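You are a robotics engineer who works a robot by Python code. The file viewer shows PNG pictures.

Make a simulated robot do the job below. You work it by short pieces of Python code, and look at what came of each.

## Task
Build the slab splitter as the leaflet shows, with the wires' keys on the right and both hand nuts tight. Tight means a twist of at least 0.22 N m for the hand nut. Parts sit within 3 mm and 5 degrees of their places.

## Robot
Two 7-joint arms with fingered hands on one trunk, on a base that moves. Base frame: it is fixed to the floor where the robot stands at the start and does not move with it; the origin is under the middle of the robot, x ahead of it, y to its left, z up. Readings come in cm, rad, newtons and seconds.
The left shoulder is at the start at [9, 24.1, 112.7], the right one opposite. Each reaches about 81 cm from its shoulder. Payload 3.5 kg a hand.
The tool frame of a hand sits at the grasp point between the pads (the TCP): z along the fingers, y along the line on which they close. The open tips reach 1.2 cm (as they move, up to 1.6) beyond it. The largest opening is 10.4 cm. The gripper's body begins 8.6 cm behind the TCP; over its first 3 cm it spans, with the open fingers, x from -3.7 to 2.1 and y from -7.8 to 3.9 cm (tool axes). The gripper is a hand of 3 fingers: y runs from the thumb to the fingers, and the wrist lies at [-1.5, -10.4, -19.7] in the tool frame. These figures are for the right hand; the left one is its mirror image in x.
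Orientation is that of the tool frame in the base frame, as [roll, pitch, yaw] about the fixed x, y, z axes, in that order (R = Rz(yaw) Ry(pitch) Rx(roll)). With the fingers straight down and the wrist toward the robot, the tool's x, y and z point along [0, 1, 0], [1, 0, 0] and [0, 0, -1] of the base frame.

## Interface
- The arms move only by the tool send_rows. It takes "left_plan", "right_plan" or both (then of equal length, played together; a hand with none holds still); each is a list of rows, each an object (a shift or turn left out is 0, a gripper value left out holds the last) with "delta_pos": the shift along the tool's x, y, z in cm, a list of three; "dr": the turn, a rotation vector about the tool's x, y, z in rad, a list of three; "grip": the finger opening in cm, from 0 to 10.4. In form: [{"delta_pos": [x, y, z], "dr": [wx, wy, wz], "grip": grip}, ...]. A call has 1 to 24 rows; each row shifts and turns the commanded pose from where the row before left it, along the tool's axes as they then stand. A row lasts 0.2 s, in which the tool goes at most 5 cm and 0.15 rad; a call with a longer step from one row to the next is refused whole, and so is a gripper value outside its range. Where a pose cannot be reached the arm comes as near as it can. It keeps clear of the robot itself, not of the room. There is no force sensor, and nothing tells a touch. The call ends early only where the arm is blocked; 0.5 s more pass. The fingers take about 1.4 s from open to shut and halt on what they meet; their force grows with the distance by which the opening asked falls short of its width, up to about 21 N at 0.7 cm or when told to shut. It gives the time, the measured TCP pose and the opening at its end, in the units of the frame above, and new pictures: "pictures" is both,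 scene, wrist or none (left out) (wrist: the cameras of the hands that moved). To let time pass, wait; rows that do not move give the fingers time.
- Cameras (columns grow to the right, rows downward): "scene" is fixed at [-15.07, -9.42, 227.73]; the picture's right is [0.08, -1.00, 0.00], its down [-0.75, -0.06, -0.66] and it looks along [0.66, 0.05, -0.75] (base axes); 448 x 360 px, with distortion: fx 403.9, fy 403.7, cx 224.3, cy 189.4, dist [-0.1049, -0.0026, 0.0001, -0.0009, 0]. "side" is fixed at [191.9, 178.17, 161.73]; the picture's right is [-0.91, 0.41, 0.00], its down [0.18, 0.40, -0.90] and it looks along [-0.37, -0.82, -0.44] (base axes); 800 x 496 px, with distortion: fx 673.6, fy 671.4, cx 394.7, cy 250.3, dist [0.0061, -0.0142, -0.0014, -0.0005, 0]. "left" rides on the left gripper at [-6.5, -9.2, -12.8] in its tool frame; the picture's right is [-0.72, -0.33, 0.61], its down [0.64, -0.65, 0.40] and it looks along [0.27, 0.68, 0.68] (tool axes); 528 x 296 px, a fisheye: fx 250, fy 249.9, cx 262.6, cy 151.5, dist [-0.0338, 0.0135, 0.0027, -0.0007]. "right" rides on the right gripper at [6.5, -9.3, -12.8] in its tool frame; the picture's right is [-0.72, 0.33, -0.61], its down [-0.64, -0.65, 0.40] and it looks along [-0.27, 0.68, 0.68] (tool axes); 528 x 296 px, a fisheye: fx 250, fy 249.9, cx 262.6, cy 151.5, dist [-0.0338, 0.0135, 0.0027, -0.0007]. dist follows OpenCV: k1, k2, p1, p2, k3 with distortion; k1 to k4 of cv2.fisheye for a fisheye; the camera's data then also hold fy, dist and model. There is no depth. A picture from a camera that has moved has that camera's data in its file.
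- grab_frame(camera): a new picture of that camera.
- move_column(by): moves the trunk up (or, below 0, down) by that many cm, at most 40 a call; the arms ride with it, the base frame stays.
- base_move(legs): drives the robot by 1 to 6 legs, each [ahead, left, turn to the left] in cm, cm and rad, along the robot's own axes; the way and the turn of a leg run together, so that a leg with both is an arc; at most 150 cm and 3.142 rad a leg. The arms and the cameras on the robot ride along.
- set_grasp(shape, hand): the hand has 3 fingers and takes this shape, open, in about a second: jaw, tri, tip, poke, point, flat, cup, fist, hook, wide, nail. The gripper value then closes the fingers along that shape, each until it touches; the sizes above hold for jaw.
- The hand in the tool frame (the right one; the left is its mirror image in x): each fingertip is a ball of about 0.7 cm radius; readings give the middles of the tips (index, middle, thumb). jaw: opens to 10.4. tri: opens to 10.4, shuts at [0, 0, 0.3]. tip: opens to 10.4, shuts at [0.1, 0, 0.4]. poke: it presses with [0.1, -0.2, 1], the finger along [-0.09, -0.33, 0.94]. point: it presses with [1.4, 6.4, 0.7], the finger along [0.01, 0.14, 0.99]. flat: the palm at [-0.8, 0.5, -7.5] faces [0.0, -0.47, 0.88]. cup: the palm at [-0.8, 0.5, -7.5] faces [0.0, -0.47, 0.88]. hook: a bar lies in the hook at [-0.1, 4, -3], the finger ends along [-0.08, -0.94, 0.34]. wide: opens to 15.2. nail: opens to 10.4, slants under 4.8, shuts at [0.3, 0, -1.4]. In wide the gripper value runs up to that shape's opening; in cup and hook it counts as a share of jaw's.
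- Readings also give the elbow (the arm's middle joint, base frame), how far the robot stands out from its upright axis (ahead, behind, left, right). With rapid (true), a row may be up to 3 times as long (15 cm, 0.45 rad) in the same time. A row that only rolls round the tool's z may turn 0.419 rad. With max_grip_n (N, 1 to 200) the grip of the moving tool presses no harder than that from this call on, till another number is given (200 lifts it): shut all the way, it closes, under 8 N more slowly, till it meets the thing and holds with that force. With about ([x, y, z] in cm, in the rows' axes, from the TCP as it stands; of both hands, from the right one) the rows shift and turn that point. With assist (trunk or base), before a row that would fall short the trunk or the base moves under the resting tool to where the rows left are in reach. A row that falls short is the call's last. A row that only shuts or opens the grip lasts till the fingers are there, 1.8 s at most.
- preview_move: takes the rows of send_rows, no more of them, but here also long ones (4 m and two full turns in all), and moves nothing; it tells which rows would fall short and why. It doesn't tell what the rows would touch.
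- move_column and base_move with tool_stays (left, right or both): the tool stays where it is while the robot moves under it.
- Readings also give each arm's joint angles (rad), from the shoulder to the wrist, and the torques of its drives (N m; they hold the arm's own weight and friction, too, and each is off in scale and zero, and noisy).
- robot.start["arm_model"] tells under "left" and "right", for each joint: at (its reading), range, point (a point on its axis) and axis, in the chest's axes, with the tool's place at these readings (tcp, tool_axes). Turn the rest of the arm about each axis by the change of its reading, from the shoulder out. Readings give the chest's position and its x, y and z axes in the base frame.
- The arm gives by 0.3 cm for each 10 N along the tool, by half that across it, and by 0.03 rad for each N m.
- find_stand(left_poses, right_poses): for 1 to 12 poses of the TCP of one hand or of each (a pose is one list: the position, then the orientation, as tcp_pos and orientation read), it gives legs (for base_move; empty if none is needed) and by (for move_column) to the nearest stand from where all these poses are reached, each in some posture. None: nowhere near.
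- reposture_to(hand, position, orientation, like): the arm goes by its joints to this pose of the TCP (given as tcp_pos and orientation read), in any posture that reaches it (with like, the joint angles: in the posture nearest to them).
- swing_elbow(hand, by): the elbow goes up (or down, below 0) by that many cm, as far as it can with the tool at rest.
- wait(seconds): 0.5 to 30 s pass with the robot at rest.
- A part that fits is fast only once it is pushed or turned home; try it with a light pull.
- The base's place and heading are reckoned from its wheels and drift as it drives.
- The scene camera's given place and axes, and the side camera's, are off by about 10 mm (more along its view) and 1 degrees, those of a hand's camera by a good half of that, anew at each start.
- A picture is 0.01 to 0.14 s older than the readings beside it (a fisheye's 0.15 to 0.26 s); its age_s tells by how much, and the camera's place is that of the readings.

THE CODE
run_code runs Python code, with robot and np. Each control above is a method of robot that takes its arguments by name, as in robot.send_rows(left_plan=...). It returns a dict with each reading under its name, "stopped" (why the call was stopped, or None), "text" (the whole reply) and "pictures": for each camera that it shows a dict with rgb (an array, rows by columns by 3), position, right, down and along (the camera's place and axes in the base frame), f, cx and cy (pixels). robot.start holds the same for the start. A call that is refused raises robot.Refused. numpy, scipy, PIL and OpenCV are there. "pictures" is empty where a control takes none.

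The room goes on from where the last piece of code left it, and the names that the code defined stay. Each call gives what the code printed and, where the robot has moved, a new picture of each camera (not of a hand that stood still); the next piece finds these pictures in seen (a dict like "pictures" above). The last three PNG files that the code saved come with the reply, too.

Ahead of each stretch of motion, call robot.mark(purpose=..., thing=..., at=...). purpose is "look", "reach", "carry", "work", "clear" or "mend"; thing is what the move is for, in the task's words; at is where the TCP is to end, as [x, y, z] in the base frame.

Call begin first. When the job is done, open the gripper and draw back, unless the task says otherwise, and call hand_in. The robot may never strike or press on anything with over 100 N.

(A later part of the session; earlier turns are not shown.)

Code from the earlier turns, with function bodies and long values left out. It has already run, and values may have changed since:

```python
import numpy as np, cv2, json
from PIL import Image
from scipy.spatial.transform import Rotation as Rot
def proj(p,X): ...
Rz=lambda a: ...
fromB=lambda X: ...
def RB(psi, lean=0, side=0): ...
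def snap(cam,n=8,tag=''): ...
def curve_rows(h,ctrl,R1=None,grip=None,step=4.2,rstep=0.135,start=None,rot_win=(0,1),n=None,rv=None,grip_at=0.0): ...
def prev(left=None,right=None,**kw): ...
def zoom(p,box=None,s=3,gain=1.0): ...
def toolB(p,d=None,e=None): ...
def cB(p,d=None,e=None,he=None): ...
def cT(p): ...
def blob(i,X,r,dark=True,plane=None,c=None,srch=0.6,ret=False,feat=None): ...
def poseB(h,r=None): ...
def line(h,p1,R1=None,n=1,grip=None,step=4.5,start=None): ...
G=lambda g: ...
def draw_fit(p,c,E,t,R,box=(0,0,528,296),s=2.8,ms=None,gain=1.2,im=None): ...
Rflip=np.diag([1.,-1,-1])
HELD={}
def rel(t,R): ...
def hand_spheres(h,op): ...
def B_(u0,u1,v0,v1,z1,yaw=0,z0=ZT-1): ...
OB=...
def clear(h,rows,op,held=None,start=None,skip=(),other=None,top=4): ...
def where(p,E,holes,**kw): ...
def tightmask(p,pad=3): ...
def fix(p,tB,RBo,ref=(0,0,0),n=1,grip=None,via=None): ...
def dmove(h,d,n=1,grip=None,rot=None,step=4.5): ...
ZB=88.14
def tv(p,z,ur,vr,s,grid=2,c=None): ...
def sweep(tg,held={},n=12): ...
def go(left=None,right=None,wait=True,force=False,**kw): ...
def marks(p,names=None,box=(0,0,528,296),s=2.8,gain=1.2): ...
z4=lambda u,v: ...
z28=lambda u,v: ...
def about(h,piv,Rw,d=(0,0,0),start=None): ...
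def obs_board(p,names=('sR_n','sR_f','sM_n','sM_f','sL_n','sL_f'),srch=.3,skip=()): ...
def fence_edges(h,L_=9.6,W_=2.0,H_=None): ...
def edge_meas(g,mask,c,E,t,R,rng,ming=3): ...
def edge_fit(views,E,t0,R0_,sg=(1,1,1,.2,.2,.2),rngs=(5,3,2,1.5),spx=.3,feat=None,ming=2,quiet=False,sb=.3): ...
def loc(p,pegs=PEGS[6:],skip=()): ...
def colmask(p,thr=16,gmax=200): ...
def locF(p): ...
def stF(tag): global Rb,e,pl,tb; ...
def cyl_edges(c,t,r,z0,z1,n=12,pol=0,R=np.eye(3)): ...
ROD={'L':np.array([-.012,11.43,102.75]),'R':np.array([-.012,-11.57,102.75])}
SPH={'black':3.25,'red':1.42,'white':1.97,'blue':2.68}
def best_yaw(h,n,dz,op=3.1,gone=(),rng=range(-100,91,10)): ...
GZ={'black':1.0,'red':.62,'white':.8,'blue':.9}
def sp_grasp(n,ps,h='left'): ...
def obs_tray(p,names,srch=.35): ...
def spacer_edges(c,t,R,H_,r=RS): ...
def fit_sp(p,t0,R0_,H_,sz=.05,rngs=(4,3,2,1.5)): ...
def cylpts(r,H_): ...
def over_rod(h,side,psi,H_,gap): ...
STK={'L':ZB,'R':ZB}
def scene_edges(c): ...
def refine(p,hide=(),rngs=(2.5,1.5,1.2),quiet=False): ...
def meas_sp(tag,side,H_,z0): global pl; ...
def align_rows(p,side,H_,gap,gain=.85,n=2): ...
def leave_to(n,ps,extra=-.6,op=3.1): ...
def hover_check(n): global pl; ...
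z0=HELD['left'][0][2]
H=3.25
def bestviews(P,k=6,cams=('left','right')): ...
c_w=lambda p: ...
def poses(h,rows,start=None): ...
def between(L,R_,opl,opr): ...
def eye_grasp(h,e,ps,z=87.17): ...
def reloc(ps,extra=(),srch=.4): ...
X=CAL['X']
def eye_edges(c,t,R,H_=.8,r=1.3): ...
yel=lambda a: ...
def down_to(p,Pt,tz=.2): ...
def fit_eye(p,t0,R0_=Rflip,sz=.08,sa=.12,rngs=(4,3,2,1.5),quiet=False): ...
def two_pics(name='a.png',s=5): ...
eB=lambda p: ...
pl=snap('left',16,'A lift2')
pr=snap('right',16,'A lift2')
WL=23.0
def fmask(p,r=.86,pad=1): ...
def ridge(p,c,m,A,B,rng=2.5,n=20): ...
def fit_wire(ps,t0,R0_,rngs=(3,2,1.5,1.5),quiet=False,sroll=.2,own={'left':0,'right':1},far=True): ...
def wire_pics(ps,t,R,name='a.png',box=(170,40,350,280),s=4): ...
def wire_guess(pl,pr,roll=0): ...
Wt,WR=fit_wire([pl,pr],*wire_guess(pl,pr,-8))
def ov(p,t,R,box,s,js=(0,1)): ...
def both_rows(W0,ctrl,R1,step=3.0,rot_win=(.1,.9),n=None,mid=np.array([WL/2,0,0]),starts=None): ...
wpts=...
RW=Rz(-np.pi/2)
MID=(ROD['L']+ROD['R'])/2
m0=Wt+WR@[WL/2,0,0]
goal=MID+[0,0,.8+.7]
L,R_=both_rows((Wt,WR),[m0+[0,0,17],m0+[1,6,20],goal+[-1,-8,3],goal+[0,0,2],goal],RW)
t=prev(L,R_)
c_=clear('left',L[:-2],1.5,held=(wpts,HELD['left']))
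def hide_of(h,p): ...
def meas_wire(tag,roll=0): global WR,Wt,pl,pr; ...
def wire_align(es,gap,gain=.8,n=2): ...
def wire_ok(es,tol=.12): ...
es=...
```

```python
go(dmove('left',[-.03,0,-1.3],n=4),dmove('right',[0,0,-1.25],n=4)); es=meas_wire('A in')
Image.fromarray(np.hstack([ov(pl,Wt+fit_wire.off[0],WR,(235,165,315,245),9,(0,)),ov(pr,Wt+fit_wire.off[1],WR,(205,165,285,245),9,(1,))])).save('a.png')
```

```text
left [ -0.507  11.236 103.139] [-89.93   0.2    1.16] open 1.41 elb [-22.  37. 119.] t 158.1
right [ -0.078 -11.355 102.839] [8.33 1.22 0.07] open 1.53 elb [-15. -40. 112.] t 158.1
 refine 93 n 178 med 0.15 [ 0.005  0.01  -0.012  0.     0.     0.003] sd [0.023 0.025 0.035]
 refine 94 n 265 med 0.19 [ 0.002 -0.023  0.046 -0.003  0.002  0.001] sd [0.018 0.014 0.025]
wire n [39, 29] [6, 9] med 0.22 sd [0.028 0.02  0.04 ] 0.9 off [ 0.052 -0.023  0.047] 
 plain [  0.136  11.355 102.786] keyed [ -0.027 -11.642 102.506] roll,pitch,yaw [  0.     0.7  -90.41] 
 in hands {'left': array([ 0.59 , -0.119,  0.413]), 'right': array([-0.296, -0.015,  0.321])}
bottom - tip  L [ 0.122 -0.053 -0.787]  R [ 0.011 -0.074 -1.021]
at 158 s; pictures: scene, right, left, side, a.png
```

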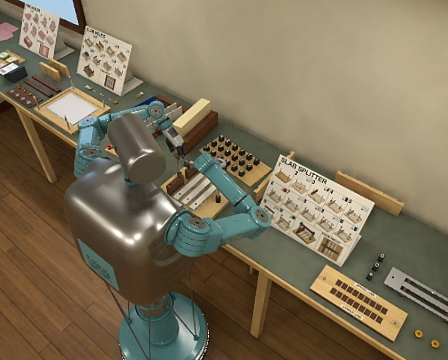

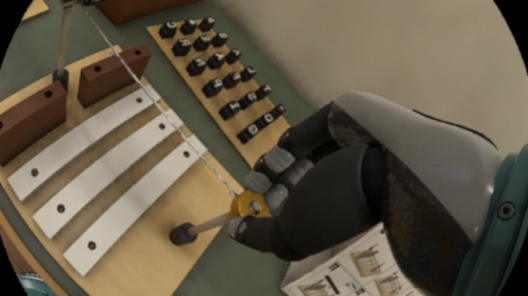

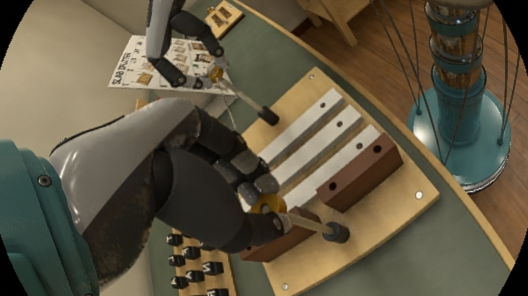

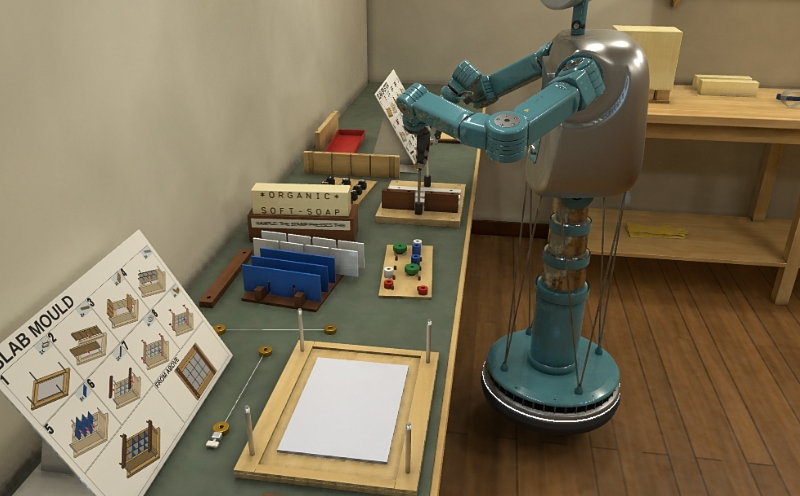

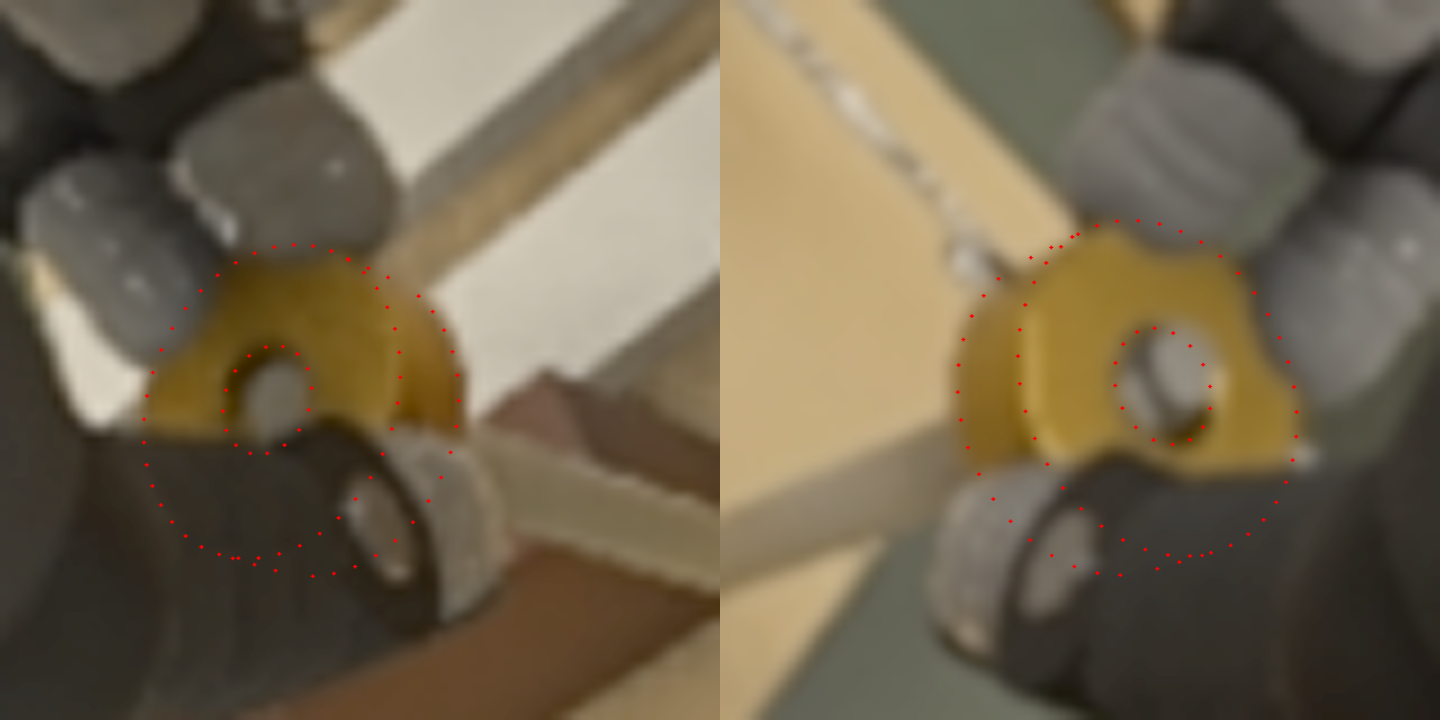

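```python
def lower_both(z,n,dl=(0,0),dr=(0,0)):
    a,b=poseB('left')[0],poseB('right')[0]; dz=HELD['left'][0][2]-HELD['right'][0][2]
    return dmove('left',[*dl,z+dz-a[2]],n=n),dmove('right',[*dr,z-b[2]],n=n)
go(*lower_both(100,4,dl=(.04,.03),dr=(.03,.03)))
a,b=poseB('left')[0],poseB('right')[0]
if abs(a[2]-100.1)<.35 and abs(b[2]-100)<.35:
    go(*lower_both(96.6,4))
pl=snap('left',12,'A down'); pr=snap('right',12,'A down')
Image.fromarray(np.hstack([zoom(pl,(190,110,370,290),4,1.3),zoom(pr,(150,110,330,290),4,1.3)])).save('a.png')
```

```text
left [ -0.498  11.167 100.09 ] [-89.82   0.23   1.03] open 1.35 elb [-23.  37. 118.] t 159.7
right [ -0.034 -11.31   99.948] [ 8.35  1.31 -0.09] open 1.58 elb [-16. -41. 111.] t 159.7
left [-0.576 11.246 96.554] [-89.64   0.25   0.83] open 1.35 elb [-23.  37. 117.] t 161.4
right [ -0.11  -11.288  96.541] [ 8.34  1.3  -0.03] open 1.57 elb [-17. -41. 109.] t 161.4
at 161 s; pictures: scene, right, left, side, a.png
```

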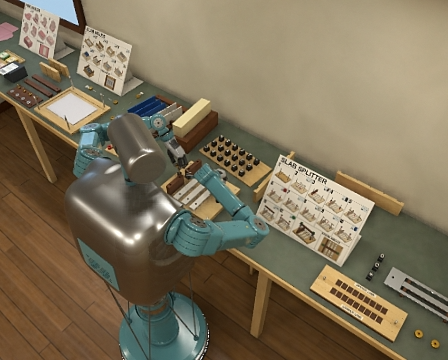

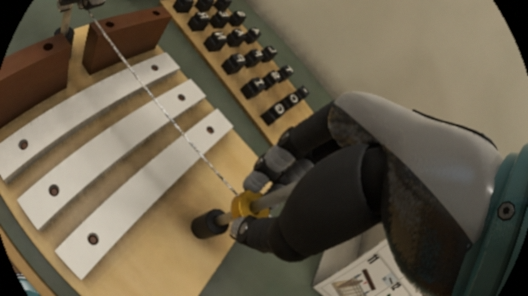

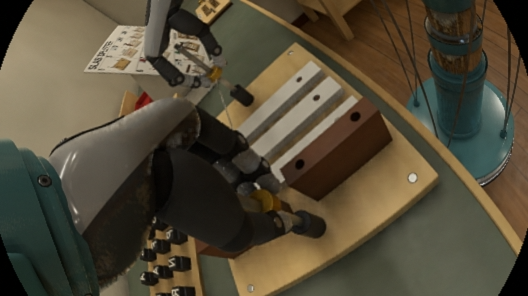

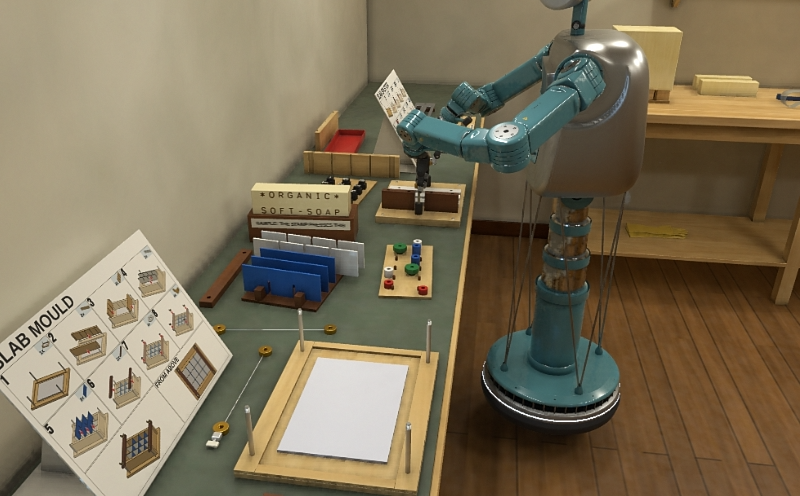

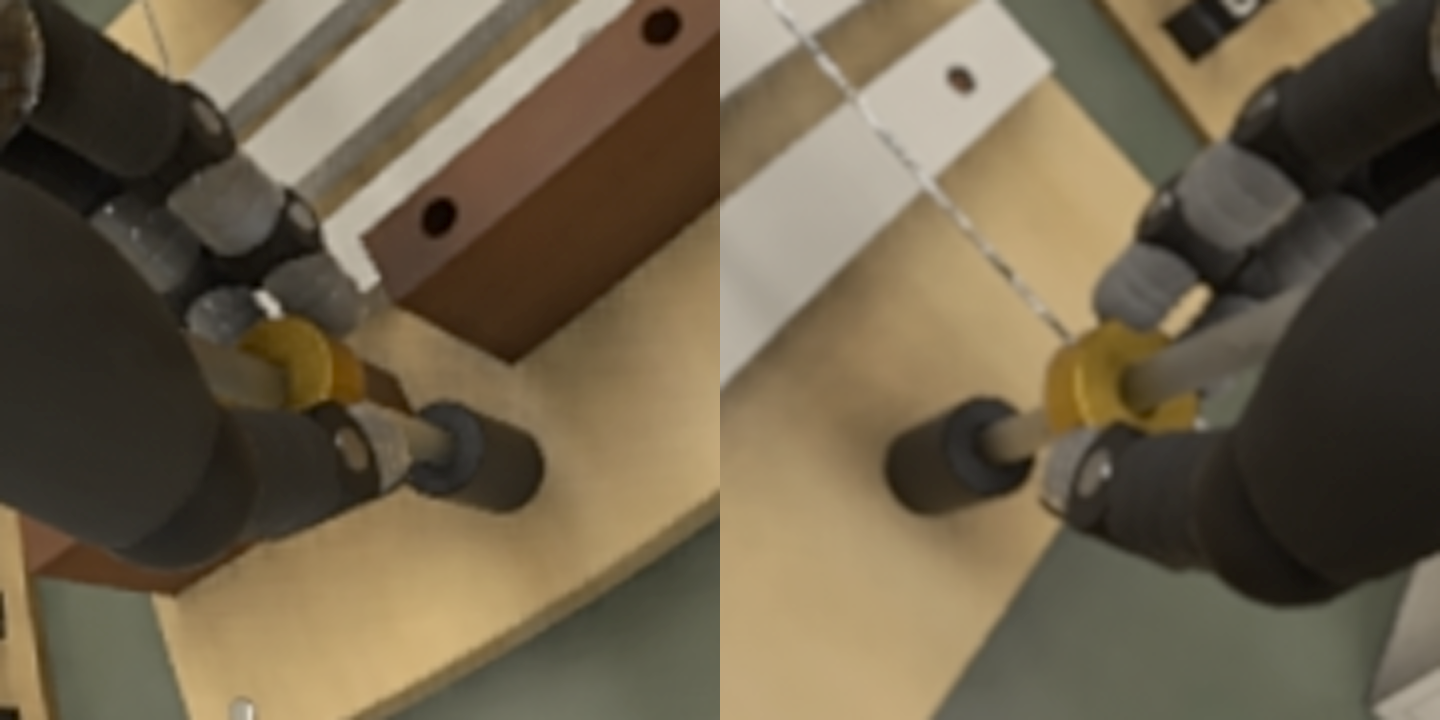

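```python
a,b=poseB('left')[0],poseB('right')[0]
robot.mark(purpose='clear',thing='wire',at=list(fromB(np.array([a[0],a[1],104.9]))))
go(G(3.3)+dmove('left',[0,0,104.9-a[2]],step=3),G(3.3)+dmove('right',[0,0,104.9-b[2]],step=3))
STK['L']=STK['R']=ZB+3.25+.8
pl=snap('left',12,'A done'); pr=snap('right',12,'A done')
def check_wire(ps):
    for p in ps: refine(p)
    t0=np.array([*ROD['L'][:2],STK['L']]); return fit_wire(ps,t0,RW,own={},sroll=.05)
Wt,WR=check_wire([pl,pr])
Image.fromarray(np.vstack([ov(p,Wt,WR,(0,0,528,296),2.4) for p in(pl,pr)])).save('a.png')
```

```text
left [ -0.498  11.293 104.744] [-89.78   0.21   0.99] open 3.39 elb [-22.  37. 120.] t 164.0
right [  0.218 -11.294 105.051] [ 8.38  1.32 -0.05] open 3.33 elb [-14. -39. 113.] t 164.0
 refine 97 n 183 med 0.17 [-0.081 -0.028  0.021 -0.     0.     0.001] sd [0.023 0.026 0.035]
 refine 98 n 262 med 0.19 [-0.038 -0.027  0.014 -0.002  0.003 -0.   ] sd [0.02  0.015 0.026]
wire n [32, 39] [0, 0] med 0.38 sd [0.024 0.018 0.054] 1.6 off [-0.061  0.005 -0.022] 
 plain [ 0.028 11.348 91.859] keyed [  0.06  -11.647  92.333] roll,pitch,yaw [  6.63  -1.18 -89.92] 
 in hands {}
at 164 s; pictures: scene, right, left, side, a.png
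```

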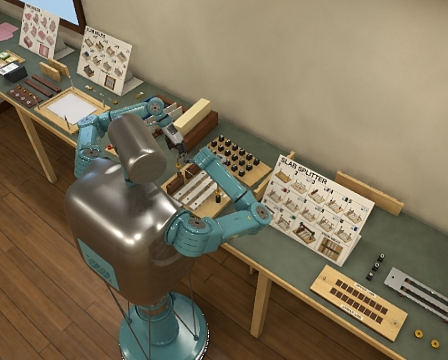

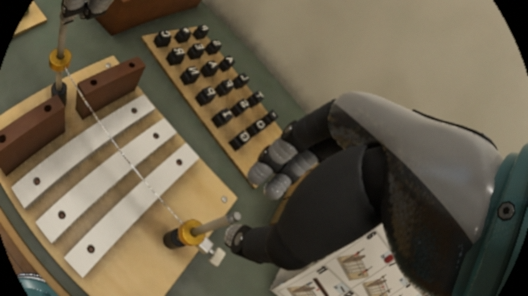

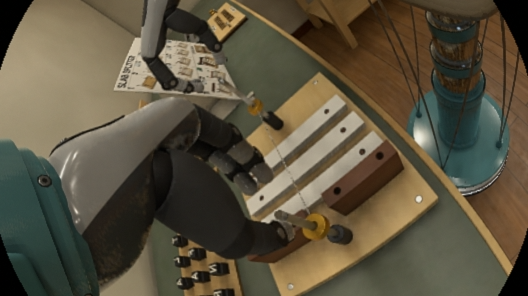

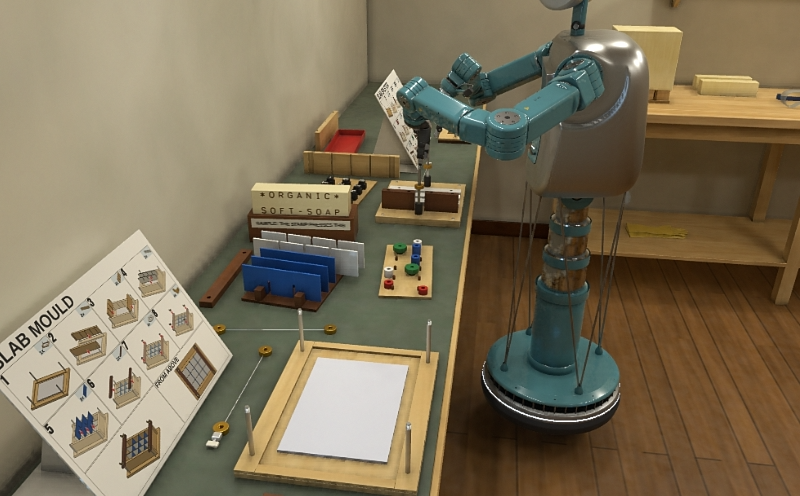

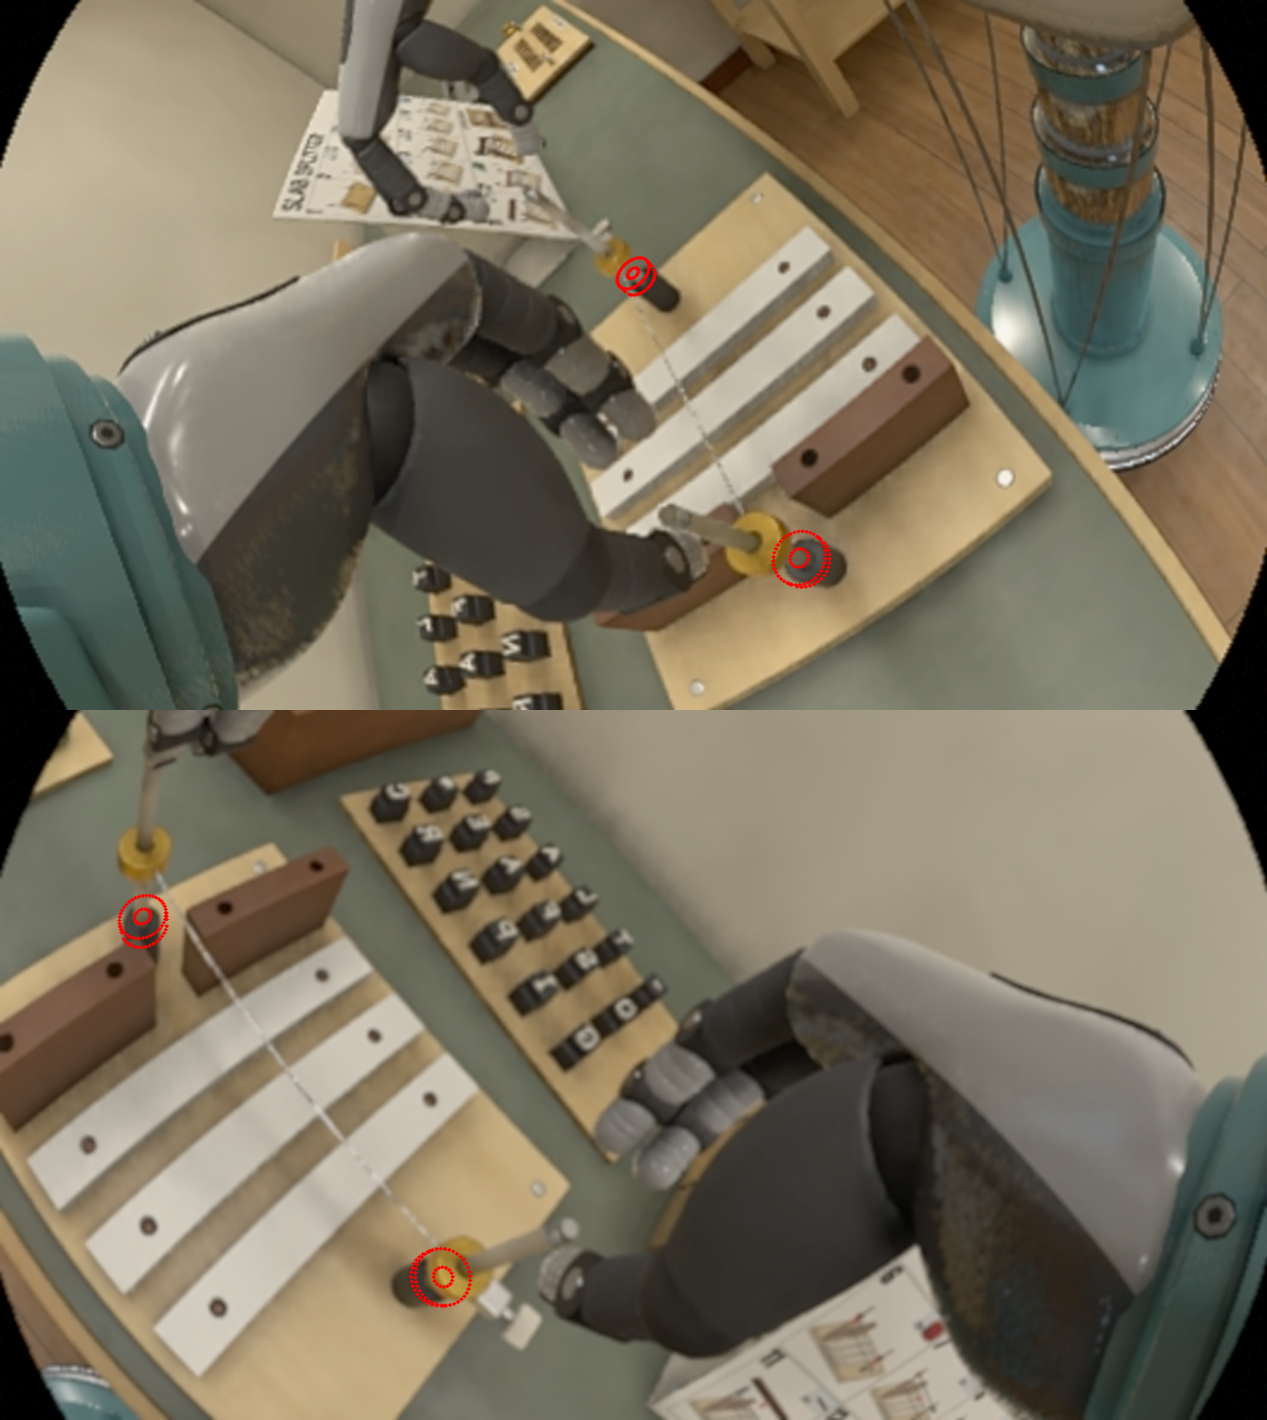

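```python
def z_on_rod(p,uv,side):
    c=cB(p); zs=np.arange(88,104,.02); d=np.linalg.norm(proj(c,np.c_[np.tile(ROD[side][:2],(len(zs),1)),zs])-uv,axis=1); return zs[np.argmin(d)],d.min()
zl=z_on_rod(pl,np.array([752,543])/2.4,'L'); zr=z_on_rod(pl,np.array([608,254])/2.4,'R'); print(zl,zr)
a=np.array([*ROD['L'][:2],zl[0]]); b=np.array([*ROD['R'][:2],zr[0]]); d=(b-a)/np.linalg.norm(b-a); y=np.cross([0,0,1],d); y/=np.linalg.norm(y)
Wt,WR=fit_wire([pl,pr],a,np.c_[d,y,np.cross(d,y)],own={},sroll=.05)
Image.fromarray(np.vstack([ov(p,Wt,WR,(0,0,528,296),2.4) for p in(pl,pr)])).save('a.png')
```

```text
(np.float64(96.73999999999826), np.float64(0.25224822236673083)) (np.float64(94.91999999999862), np.float64(0.592348708458563))
wire n [63, 62] [5, 13] med 0.22 sd [0.017 0.012 0.041] 0.8 off [ 0.011 -0.015  0.031] 
 plain [-0.009 11.381 96.796] keyed [  0.011 -11.553  95.048] roll,pitch,yaw [ -1.66   4.36 -89.95] 
 in hands {}
at 164 s; pictures: a.png
```

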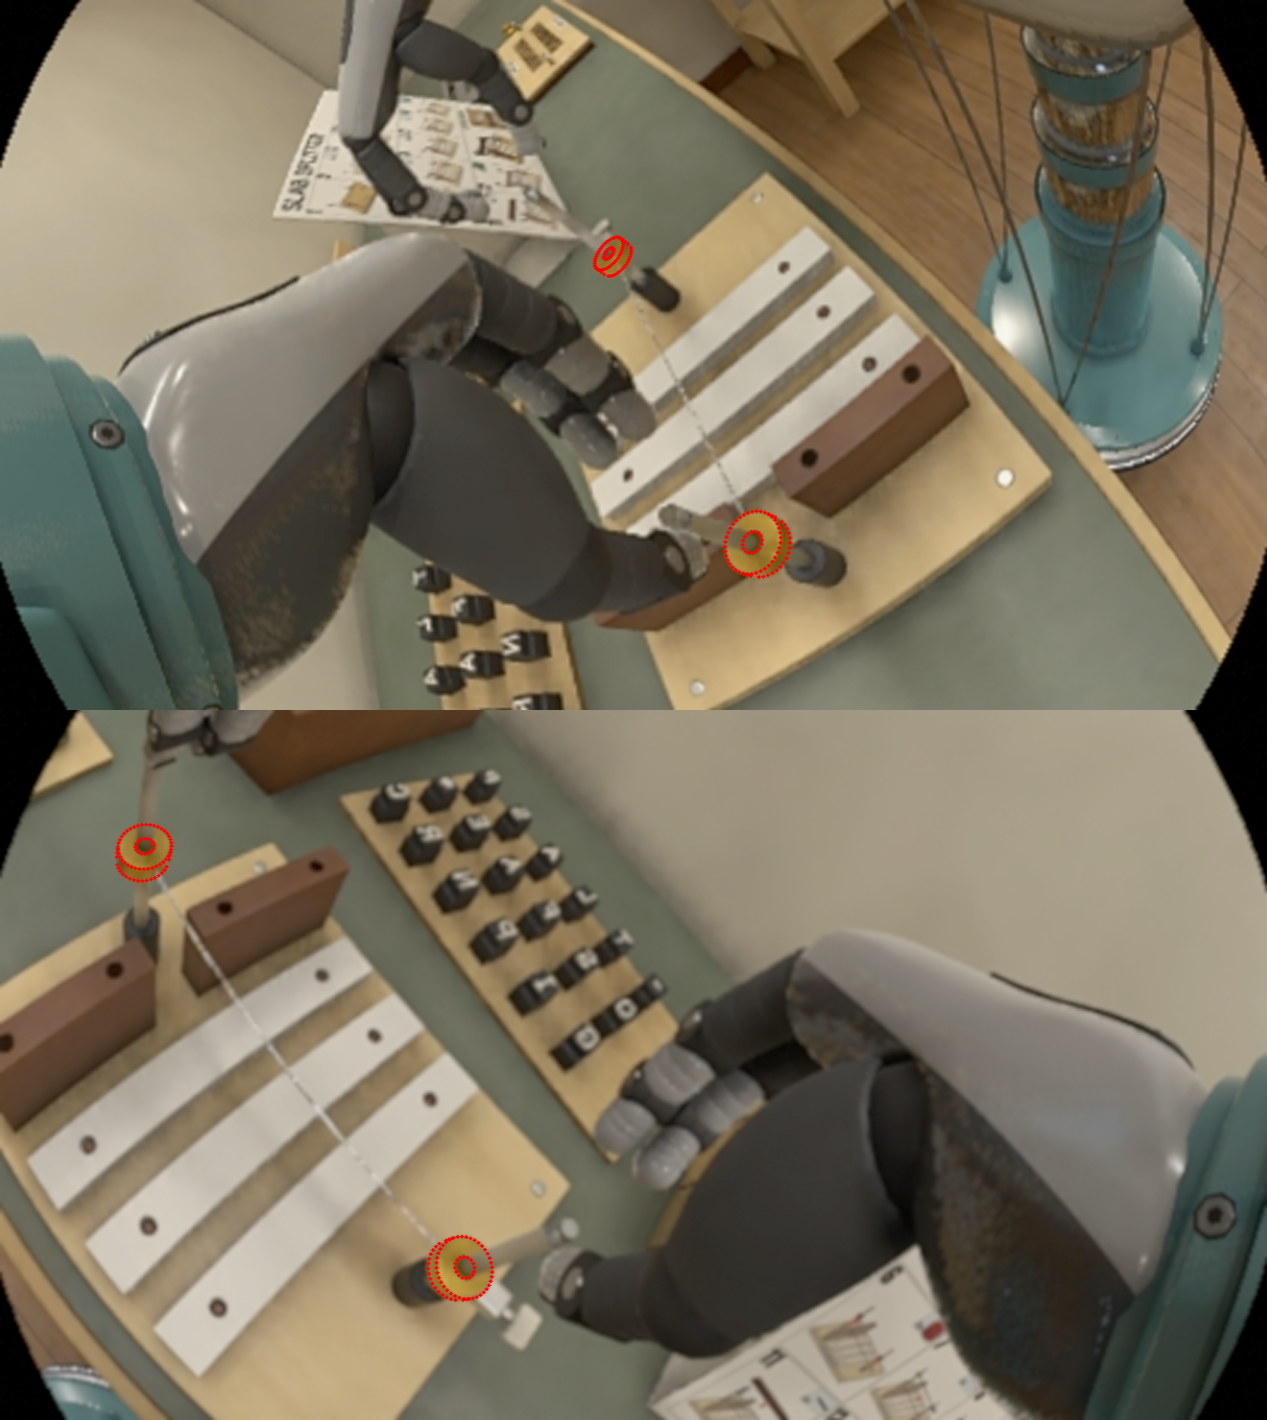

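```python
P_,R_=toolB(pl); g=ROD['L']-R_@[.25,-.05,0]; g1=np.r_[g[:2],99.2]; g2=np.r_[g[:2]+[.05,0],96.2]
robot.mark(purpose='mend',thing='wire',at=list(fromB(g2)))
go(line('left',g1,start=(P_,R_),n=4,grip=1.4))
pl=snap('left',12,'A push'); refine(pl); P_,R_=toolB(pl); tips=P_+np.array(pl['r']['left_fingertips'])@R_.T; rr=np.linalg.norm(tips[:,:2]-ROD['L'][:2],axis=1); print(tips,rr)
Image.fromarray(zoom(pl,(190,110,370,290),4,1.3)).save('a.png')
```

```text
left [-0.108 11.339 99.159] [-89.79   0.22   1.03] open 1.41 elb [-23.  37. 118.] t 165.8
 refine 99 n 140 med 0.17 [-0.077  0.195 -0.086  0.002  0.002  0.001] sd [0.022 0.027 0.034]
[[-0.728 10.076 98.708]
 [ 0.931 10.225 98.745]
 [-0.286 13.049 98.842]] [1.531 1.53  1.642]
at 166 s; pictures: scene, left, side, a.png
```

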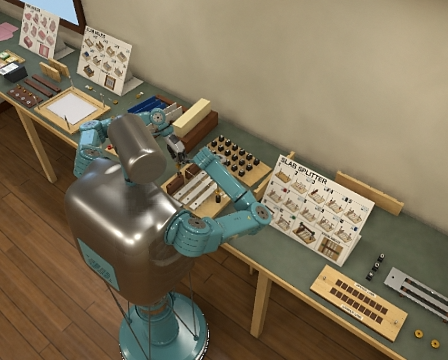

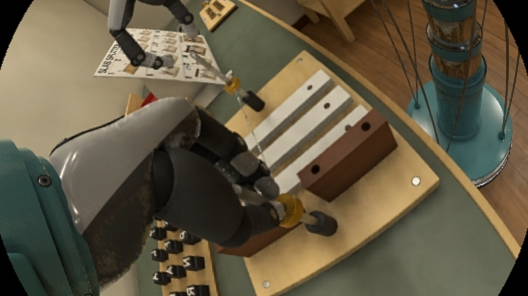

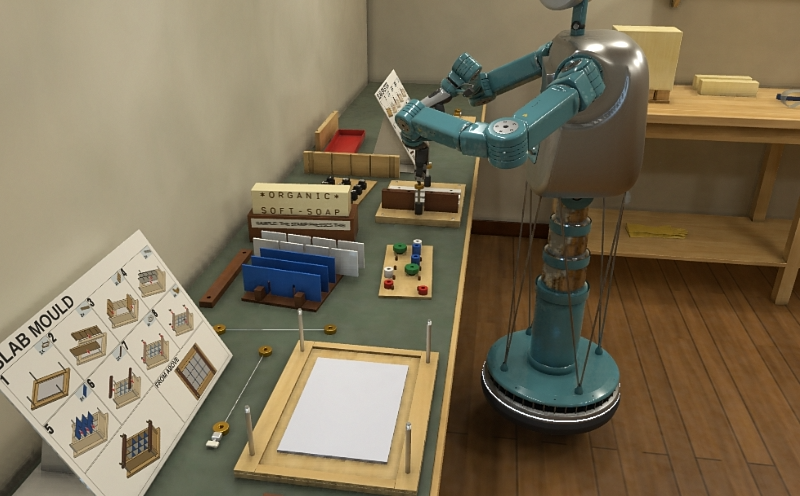

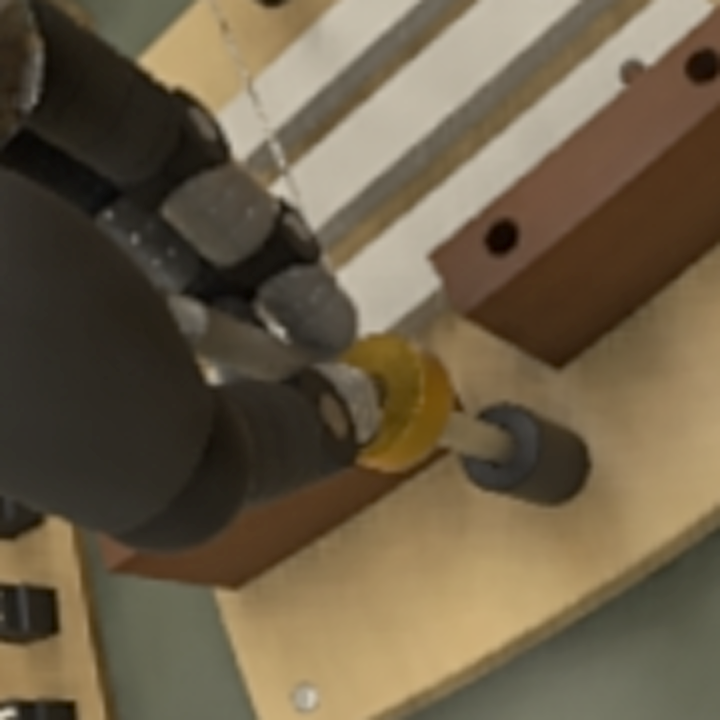

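```python
go(dmove('left',[-.05,0,-.5],n=2,grip=.9)+line('left',poseB('left')[0]+[-.05,0,-2.95],start=(poseB('left')[0]+[-.05,0,-.5],poseB('left')[1]),n=2))
pl=snap('left',12,'A pushed'); pr=snap('right',12,'A pushed')
Image.fromarray(np.vstack([zoom(p,None,2.4,1.2) for p in(pl,pr)])).save('a.png')
```

```text
left [-0.171 11.338 96.281] [-89.79   0.21   0.93] open 0.8 elb [-23.  37. 117.] t 167.6
at 168 s; pictures: scene, left, side, a.png
```

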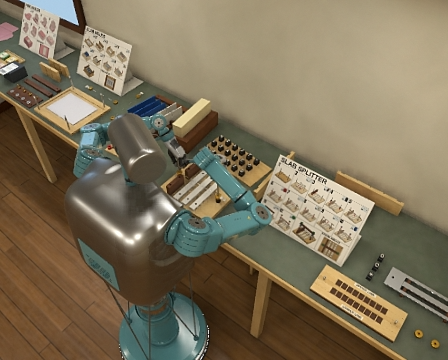

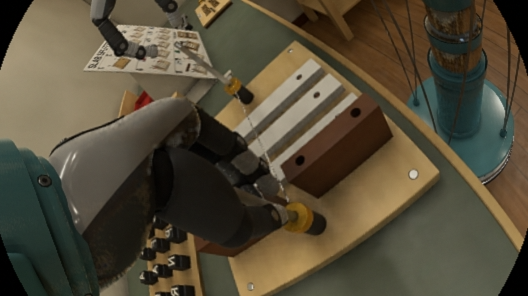

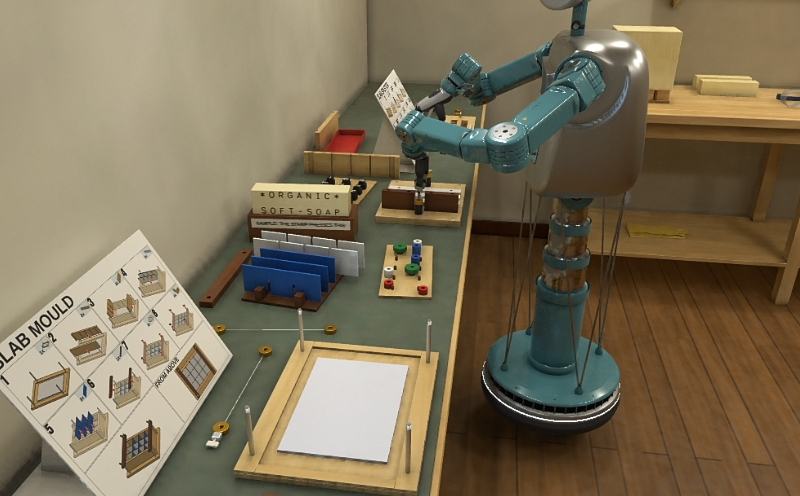

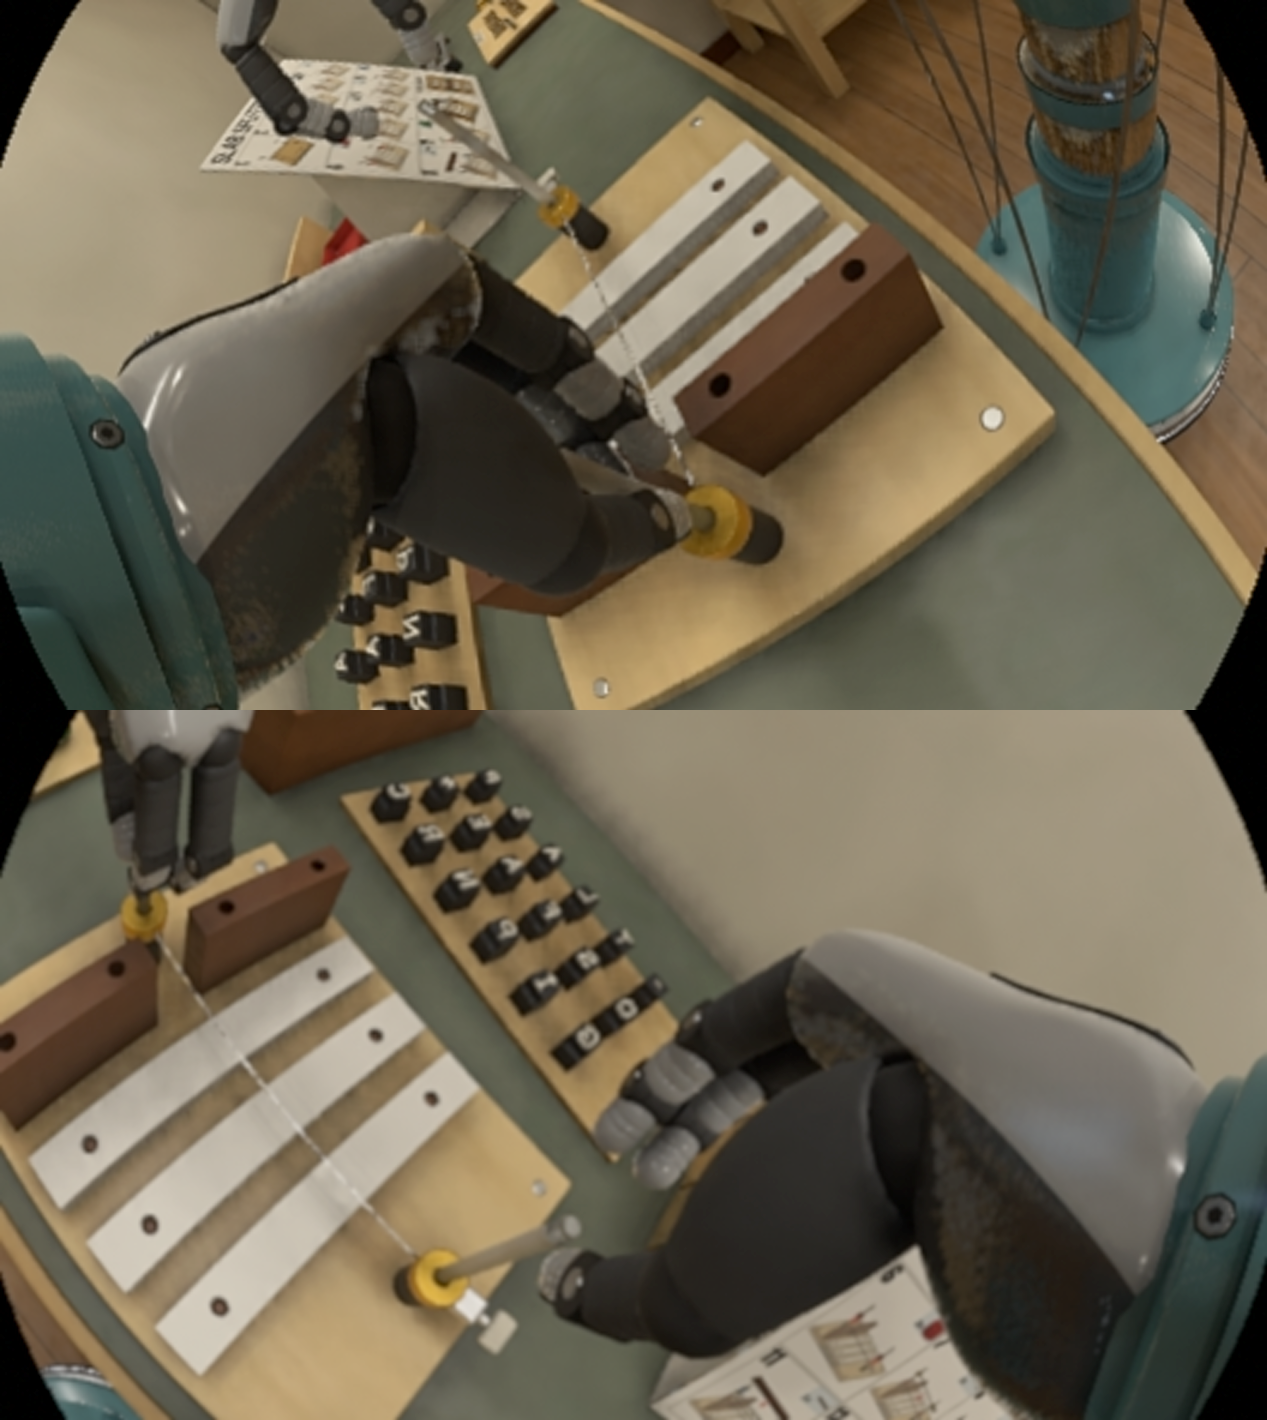

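```python
Wt,WR=check_wire([pl,pr])
for n in('red1','red2'): print(n,X[n],[(a,b) for a,b,c in best_yaw('left',n,GZ['red'],gone=() if n=='red1' else ('red1',),rng=range(-60,71,10))])
```

```text
refine 100 n 127 med 0.18 [-0.098  0.032  0.034 -0.001  0.002  0.   ] sd [0.024 0.03  0.036]
 refine 101 n 239 med 0.18 [-0.056 -0.062  0.029 -0.002  0.003 -0.   ] sd [0.023 0.016 0.026]
wire n [54, 63] [3, 15] med 0.24 sd [0.018 0.014 0.041] 1.0 off [ 0.009 -0.006  0.024] 
 plain [ 0.077 11.407 92.24 ] keyed [ -0.063 -11.592  92.27 ] roll,pitch,yaw [ -0.07  -0.07 -90.35] 
 in hands {}
red1 [ 1.992 52.939 88.117] [(-60, -0.08), (-50, -0.12), (-40, -0.08), (-30, 0.04), (-20, 0.21), (-10, 0.42), (0, 0.64), (10, 0.86), (20, 1.08), (30, 1.3), (40, 1.38), (50, 1.14), (60, 0.87), (70, 0.71)]
red2 [-6.168 54.565 88.124] [(-60, -0.37), (-50, -0.19), (-40, -0.22), (-30, -0.38), (-20, -0.38), (-10, -0.21), (0, 0.05), (10, 0.34), (20, 0.65), (30, 0.96), (40, 1.25), (50, 1.46), (60, 1.18), (70, 0.89)]
at 168 s; pictures: none, as the robot has not moved
```

```python
STK['L']=STK['R']=92.22
OB['wire1']=B_(-1.3,1.3,-16,12.8,88,92.25) if False else OB['table']; OB.pop('wire1')
p,R=poseB('left'); g,Rg=sp_grasp('red1',20); top=np.array([p[0],p[1],104.8])
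L1=line('left',top,step=3,grip=3.1)
L2=curve_rows('left',[top+[0,2,3],[g[0],(top[1]+g[1])/2,109],g+[0,0,16],g+[0,0,3.0]],Rg,start=(top,R),rot_win=(.03,.92))
q,Q=poseB('right'); park=np.array([-9,-38,107.]); R2=curve_rows('right',[q+[-2,-4,3],park],RB(50),n=9)
print(len(L1+L2),clear('left',L2,3.1,start=(top,R)),clear('right',R2,3.3)); print(prev(L1+L2,R2)[:100])
robot.mark(purpose='clear',thing='wire',at=list(fromB(top))); go(L1,R2[:len(L1)],wait=False)
robot.mark(purpose='reach',thing='red spacer',at=list(fromB(g))); go(L2,R2[len(L1):])
Pt,ok=hover_check('red1'); print(ok); Image.fromarray(zoom(pl,None,2.4,1.2)).save('a.png')
```

```text
19 [('rodL', (1.68, 0, 0)), ('red1', (1.98, 15, 2)), ('tp0', (2.5, 15, 2)), ('divid', (2.66, 15, 5))] [('rodR', (2.08, 0, 0)), ('leaflet', (11.85, 4, 6)), ('slatR', (15.52, 0, 0)), ('mouldside', (16.08, 1, 1))]
every row is in reach
left fingertips at the last pose, as now bent (base frame): [[134.8, 55.9, 90.
left [ -0.228  11.538 104.679] [-89.75   0.23   1.06] open 3.09 elb [-22.  37. 120.] t 168.8
right [ -3.231 -19.819 106.999] [21.95  0.56 -0.03] open 3.33 elb [-18. -50. 114.] t 168.8
left [ 2.143 52.7   90.978] [20.    0.07  0.23] open 3.1 elb [-33.  42. 122.] t 173.2
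right [ -9.258 -37.981 107.206] [49.78 -0.4   0.03] open 3.33 elb [-36. -64. 126.] t 173.2
hole [0.095 0.174 0.   ] 0.45839855 60.870758
True
at 173 s; pictures: scene, right, left, side, a.png
```

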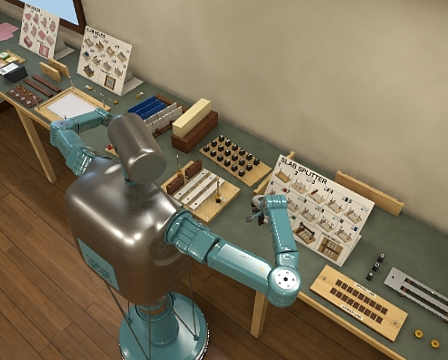

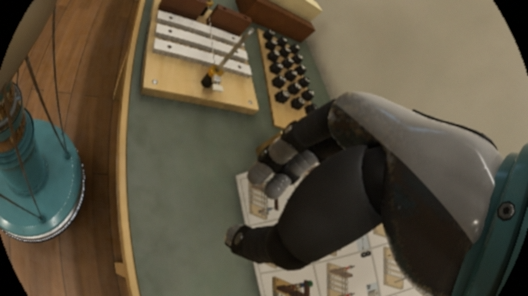

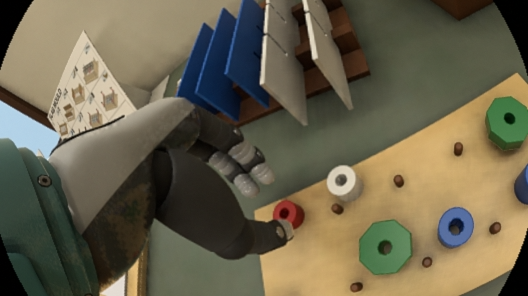

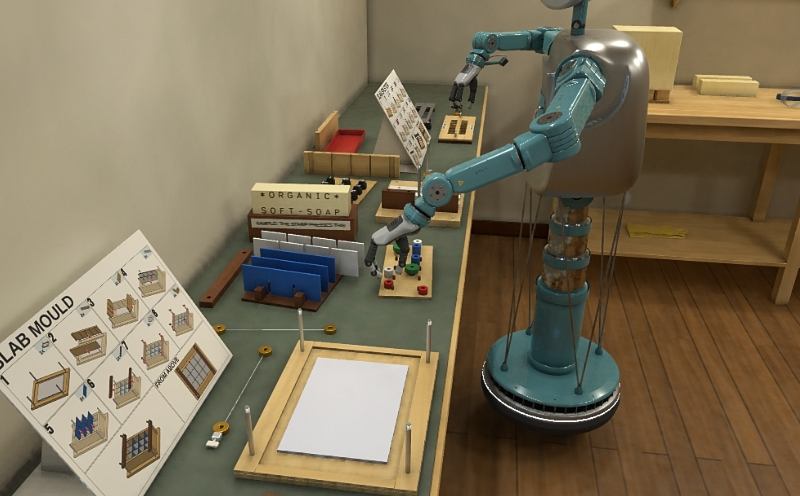

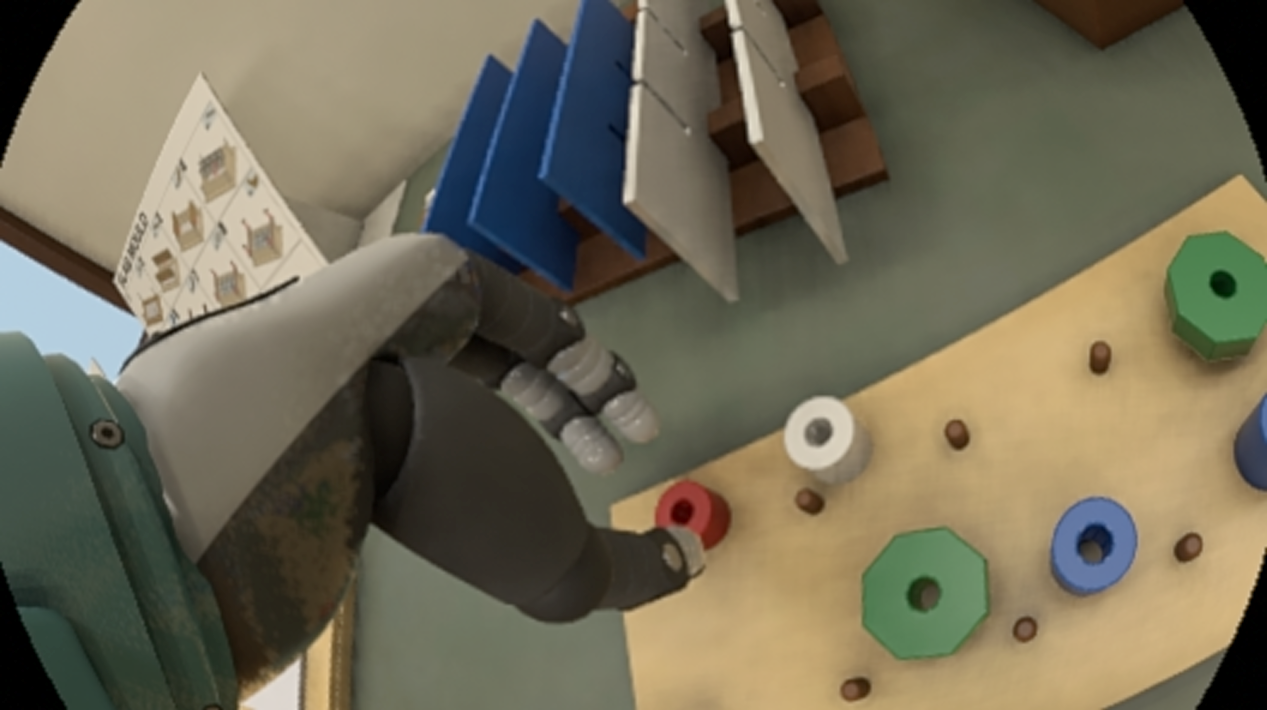

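```python
def fit_sp(p,t0,R0_,H_,sz=.05,rngs=(4,3,2,1.5),sa=.1):
    t,R=t0,R0_; m=fmask(p,r=.8)
    for k in range(2):
        E=spacer_edges(cT(p),t,R,H_); t,R=edge_fit([(p,cT(p),m)],E,np.array([t[0],t[1],t0[2]]),R,sg=(.5,.5,sz,sa,sa,.001),rngs=rngs if k==0 else (1.5,),spx=.45,quiet=k==0)
    print(p['cam'],'in hand',*rel(t,R),'bottom',t+R@[0,0,-H_]); return t,R
def sp_pic(name='a.png',H_=None):
    t,R=HELD['left']; c=cT(pl); Image.fromarray(draw_fit(pl,c,spacer_edges(c,t,R,H_ or H),t,R,box=(210,150,340,260),s=7,gain=1.3)).save(name)
def take_sp(n,ps,Pt):
    global pl,H,z0
    H=SPH[n[:-1]]; P_,R_=toolB(pl); Rg=RB(ps); g=Pt-Rg@[.28,-.05,0]+[0,0,.38-GZ[n[:-1]]]
    go(line('left',g,Rg,step=1.3,start=(P_,R_))+G(0),max_grip_n=13); OB.pop(n,None)
    pl=snap('left',12,n+' held'); P_,R_=toolB(pl); t0=R_.T@(Pt-P_); print(t0)
    HELD['left']=fit_sp(pl,t0,Rflip,H,sa=.03); z0=HELD['left'][0][2]; sp_pic()
for n in('white1','blue1','green2'): print(n,blob(pl['id'],X[n],.45,ret=True,srch=.5)[0]-X[n])
take_sp('red1',20,Pt)
```

```text
white1 [0.078 0.144 0.   ]
blue1 [0.043 0.081 0.   ]
green2 [0.047 0.154 0.   ]
left [ 2.158 52.757 88.133] [20.1   0.15 -0.4 ] open 1.09 elb [-32.  42. 120.] t 176.0
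[ 0.359  0.005 -0.034]
fit n [17] med px 0.14 bias -0.11 sd [0.026 0.041 0.048] [1.34 0.84 0.06]
left in hand [ 0.341 -0.097 -0.028] [ 1.49  0.71 -0.  ] bottom [ 0.358 -0.134  1.392]
at 176 s; pictures: scene, left, side, a.png
```

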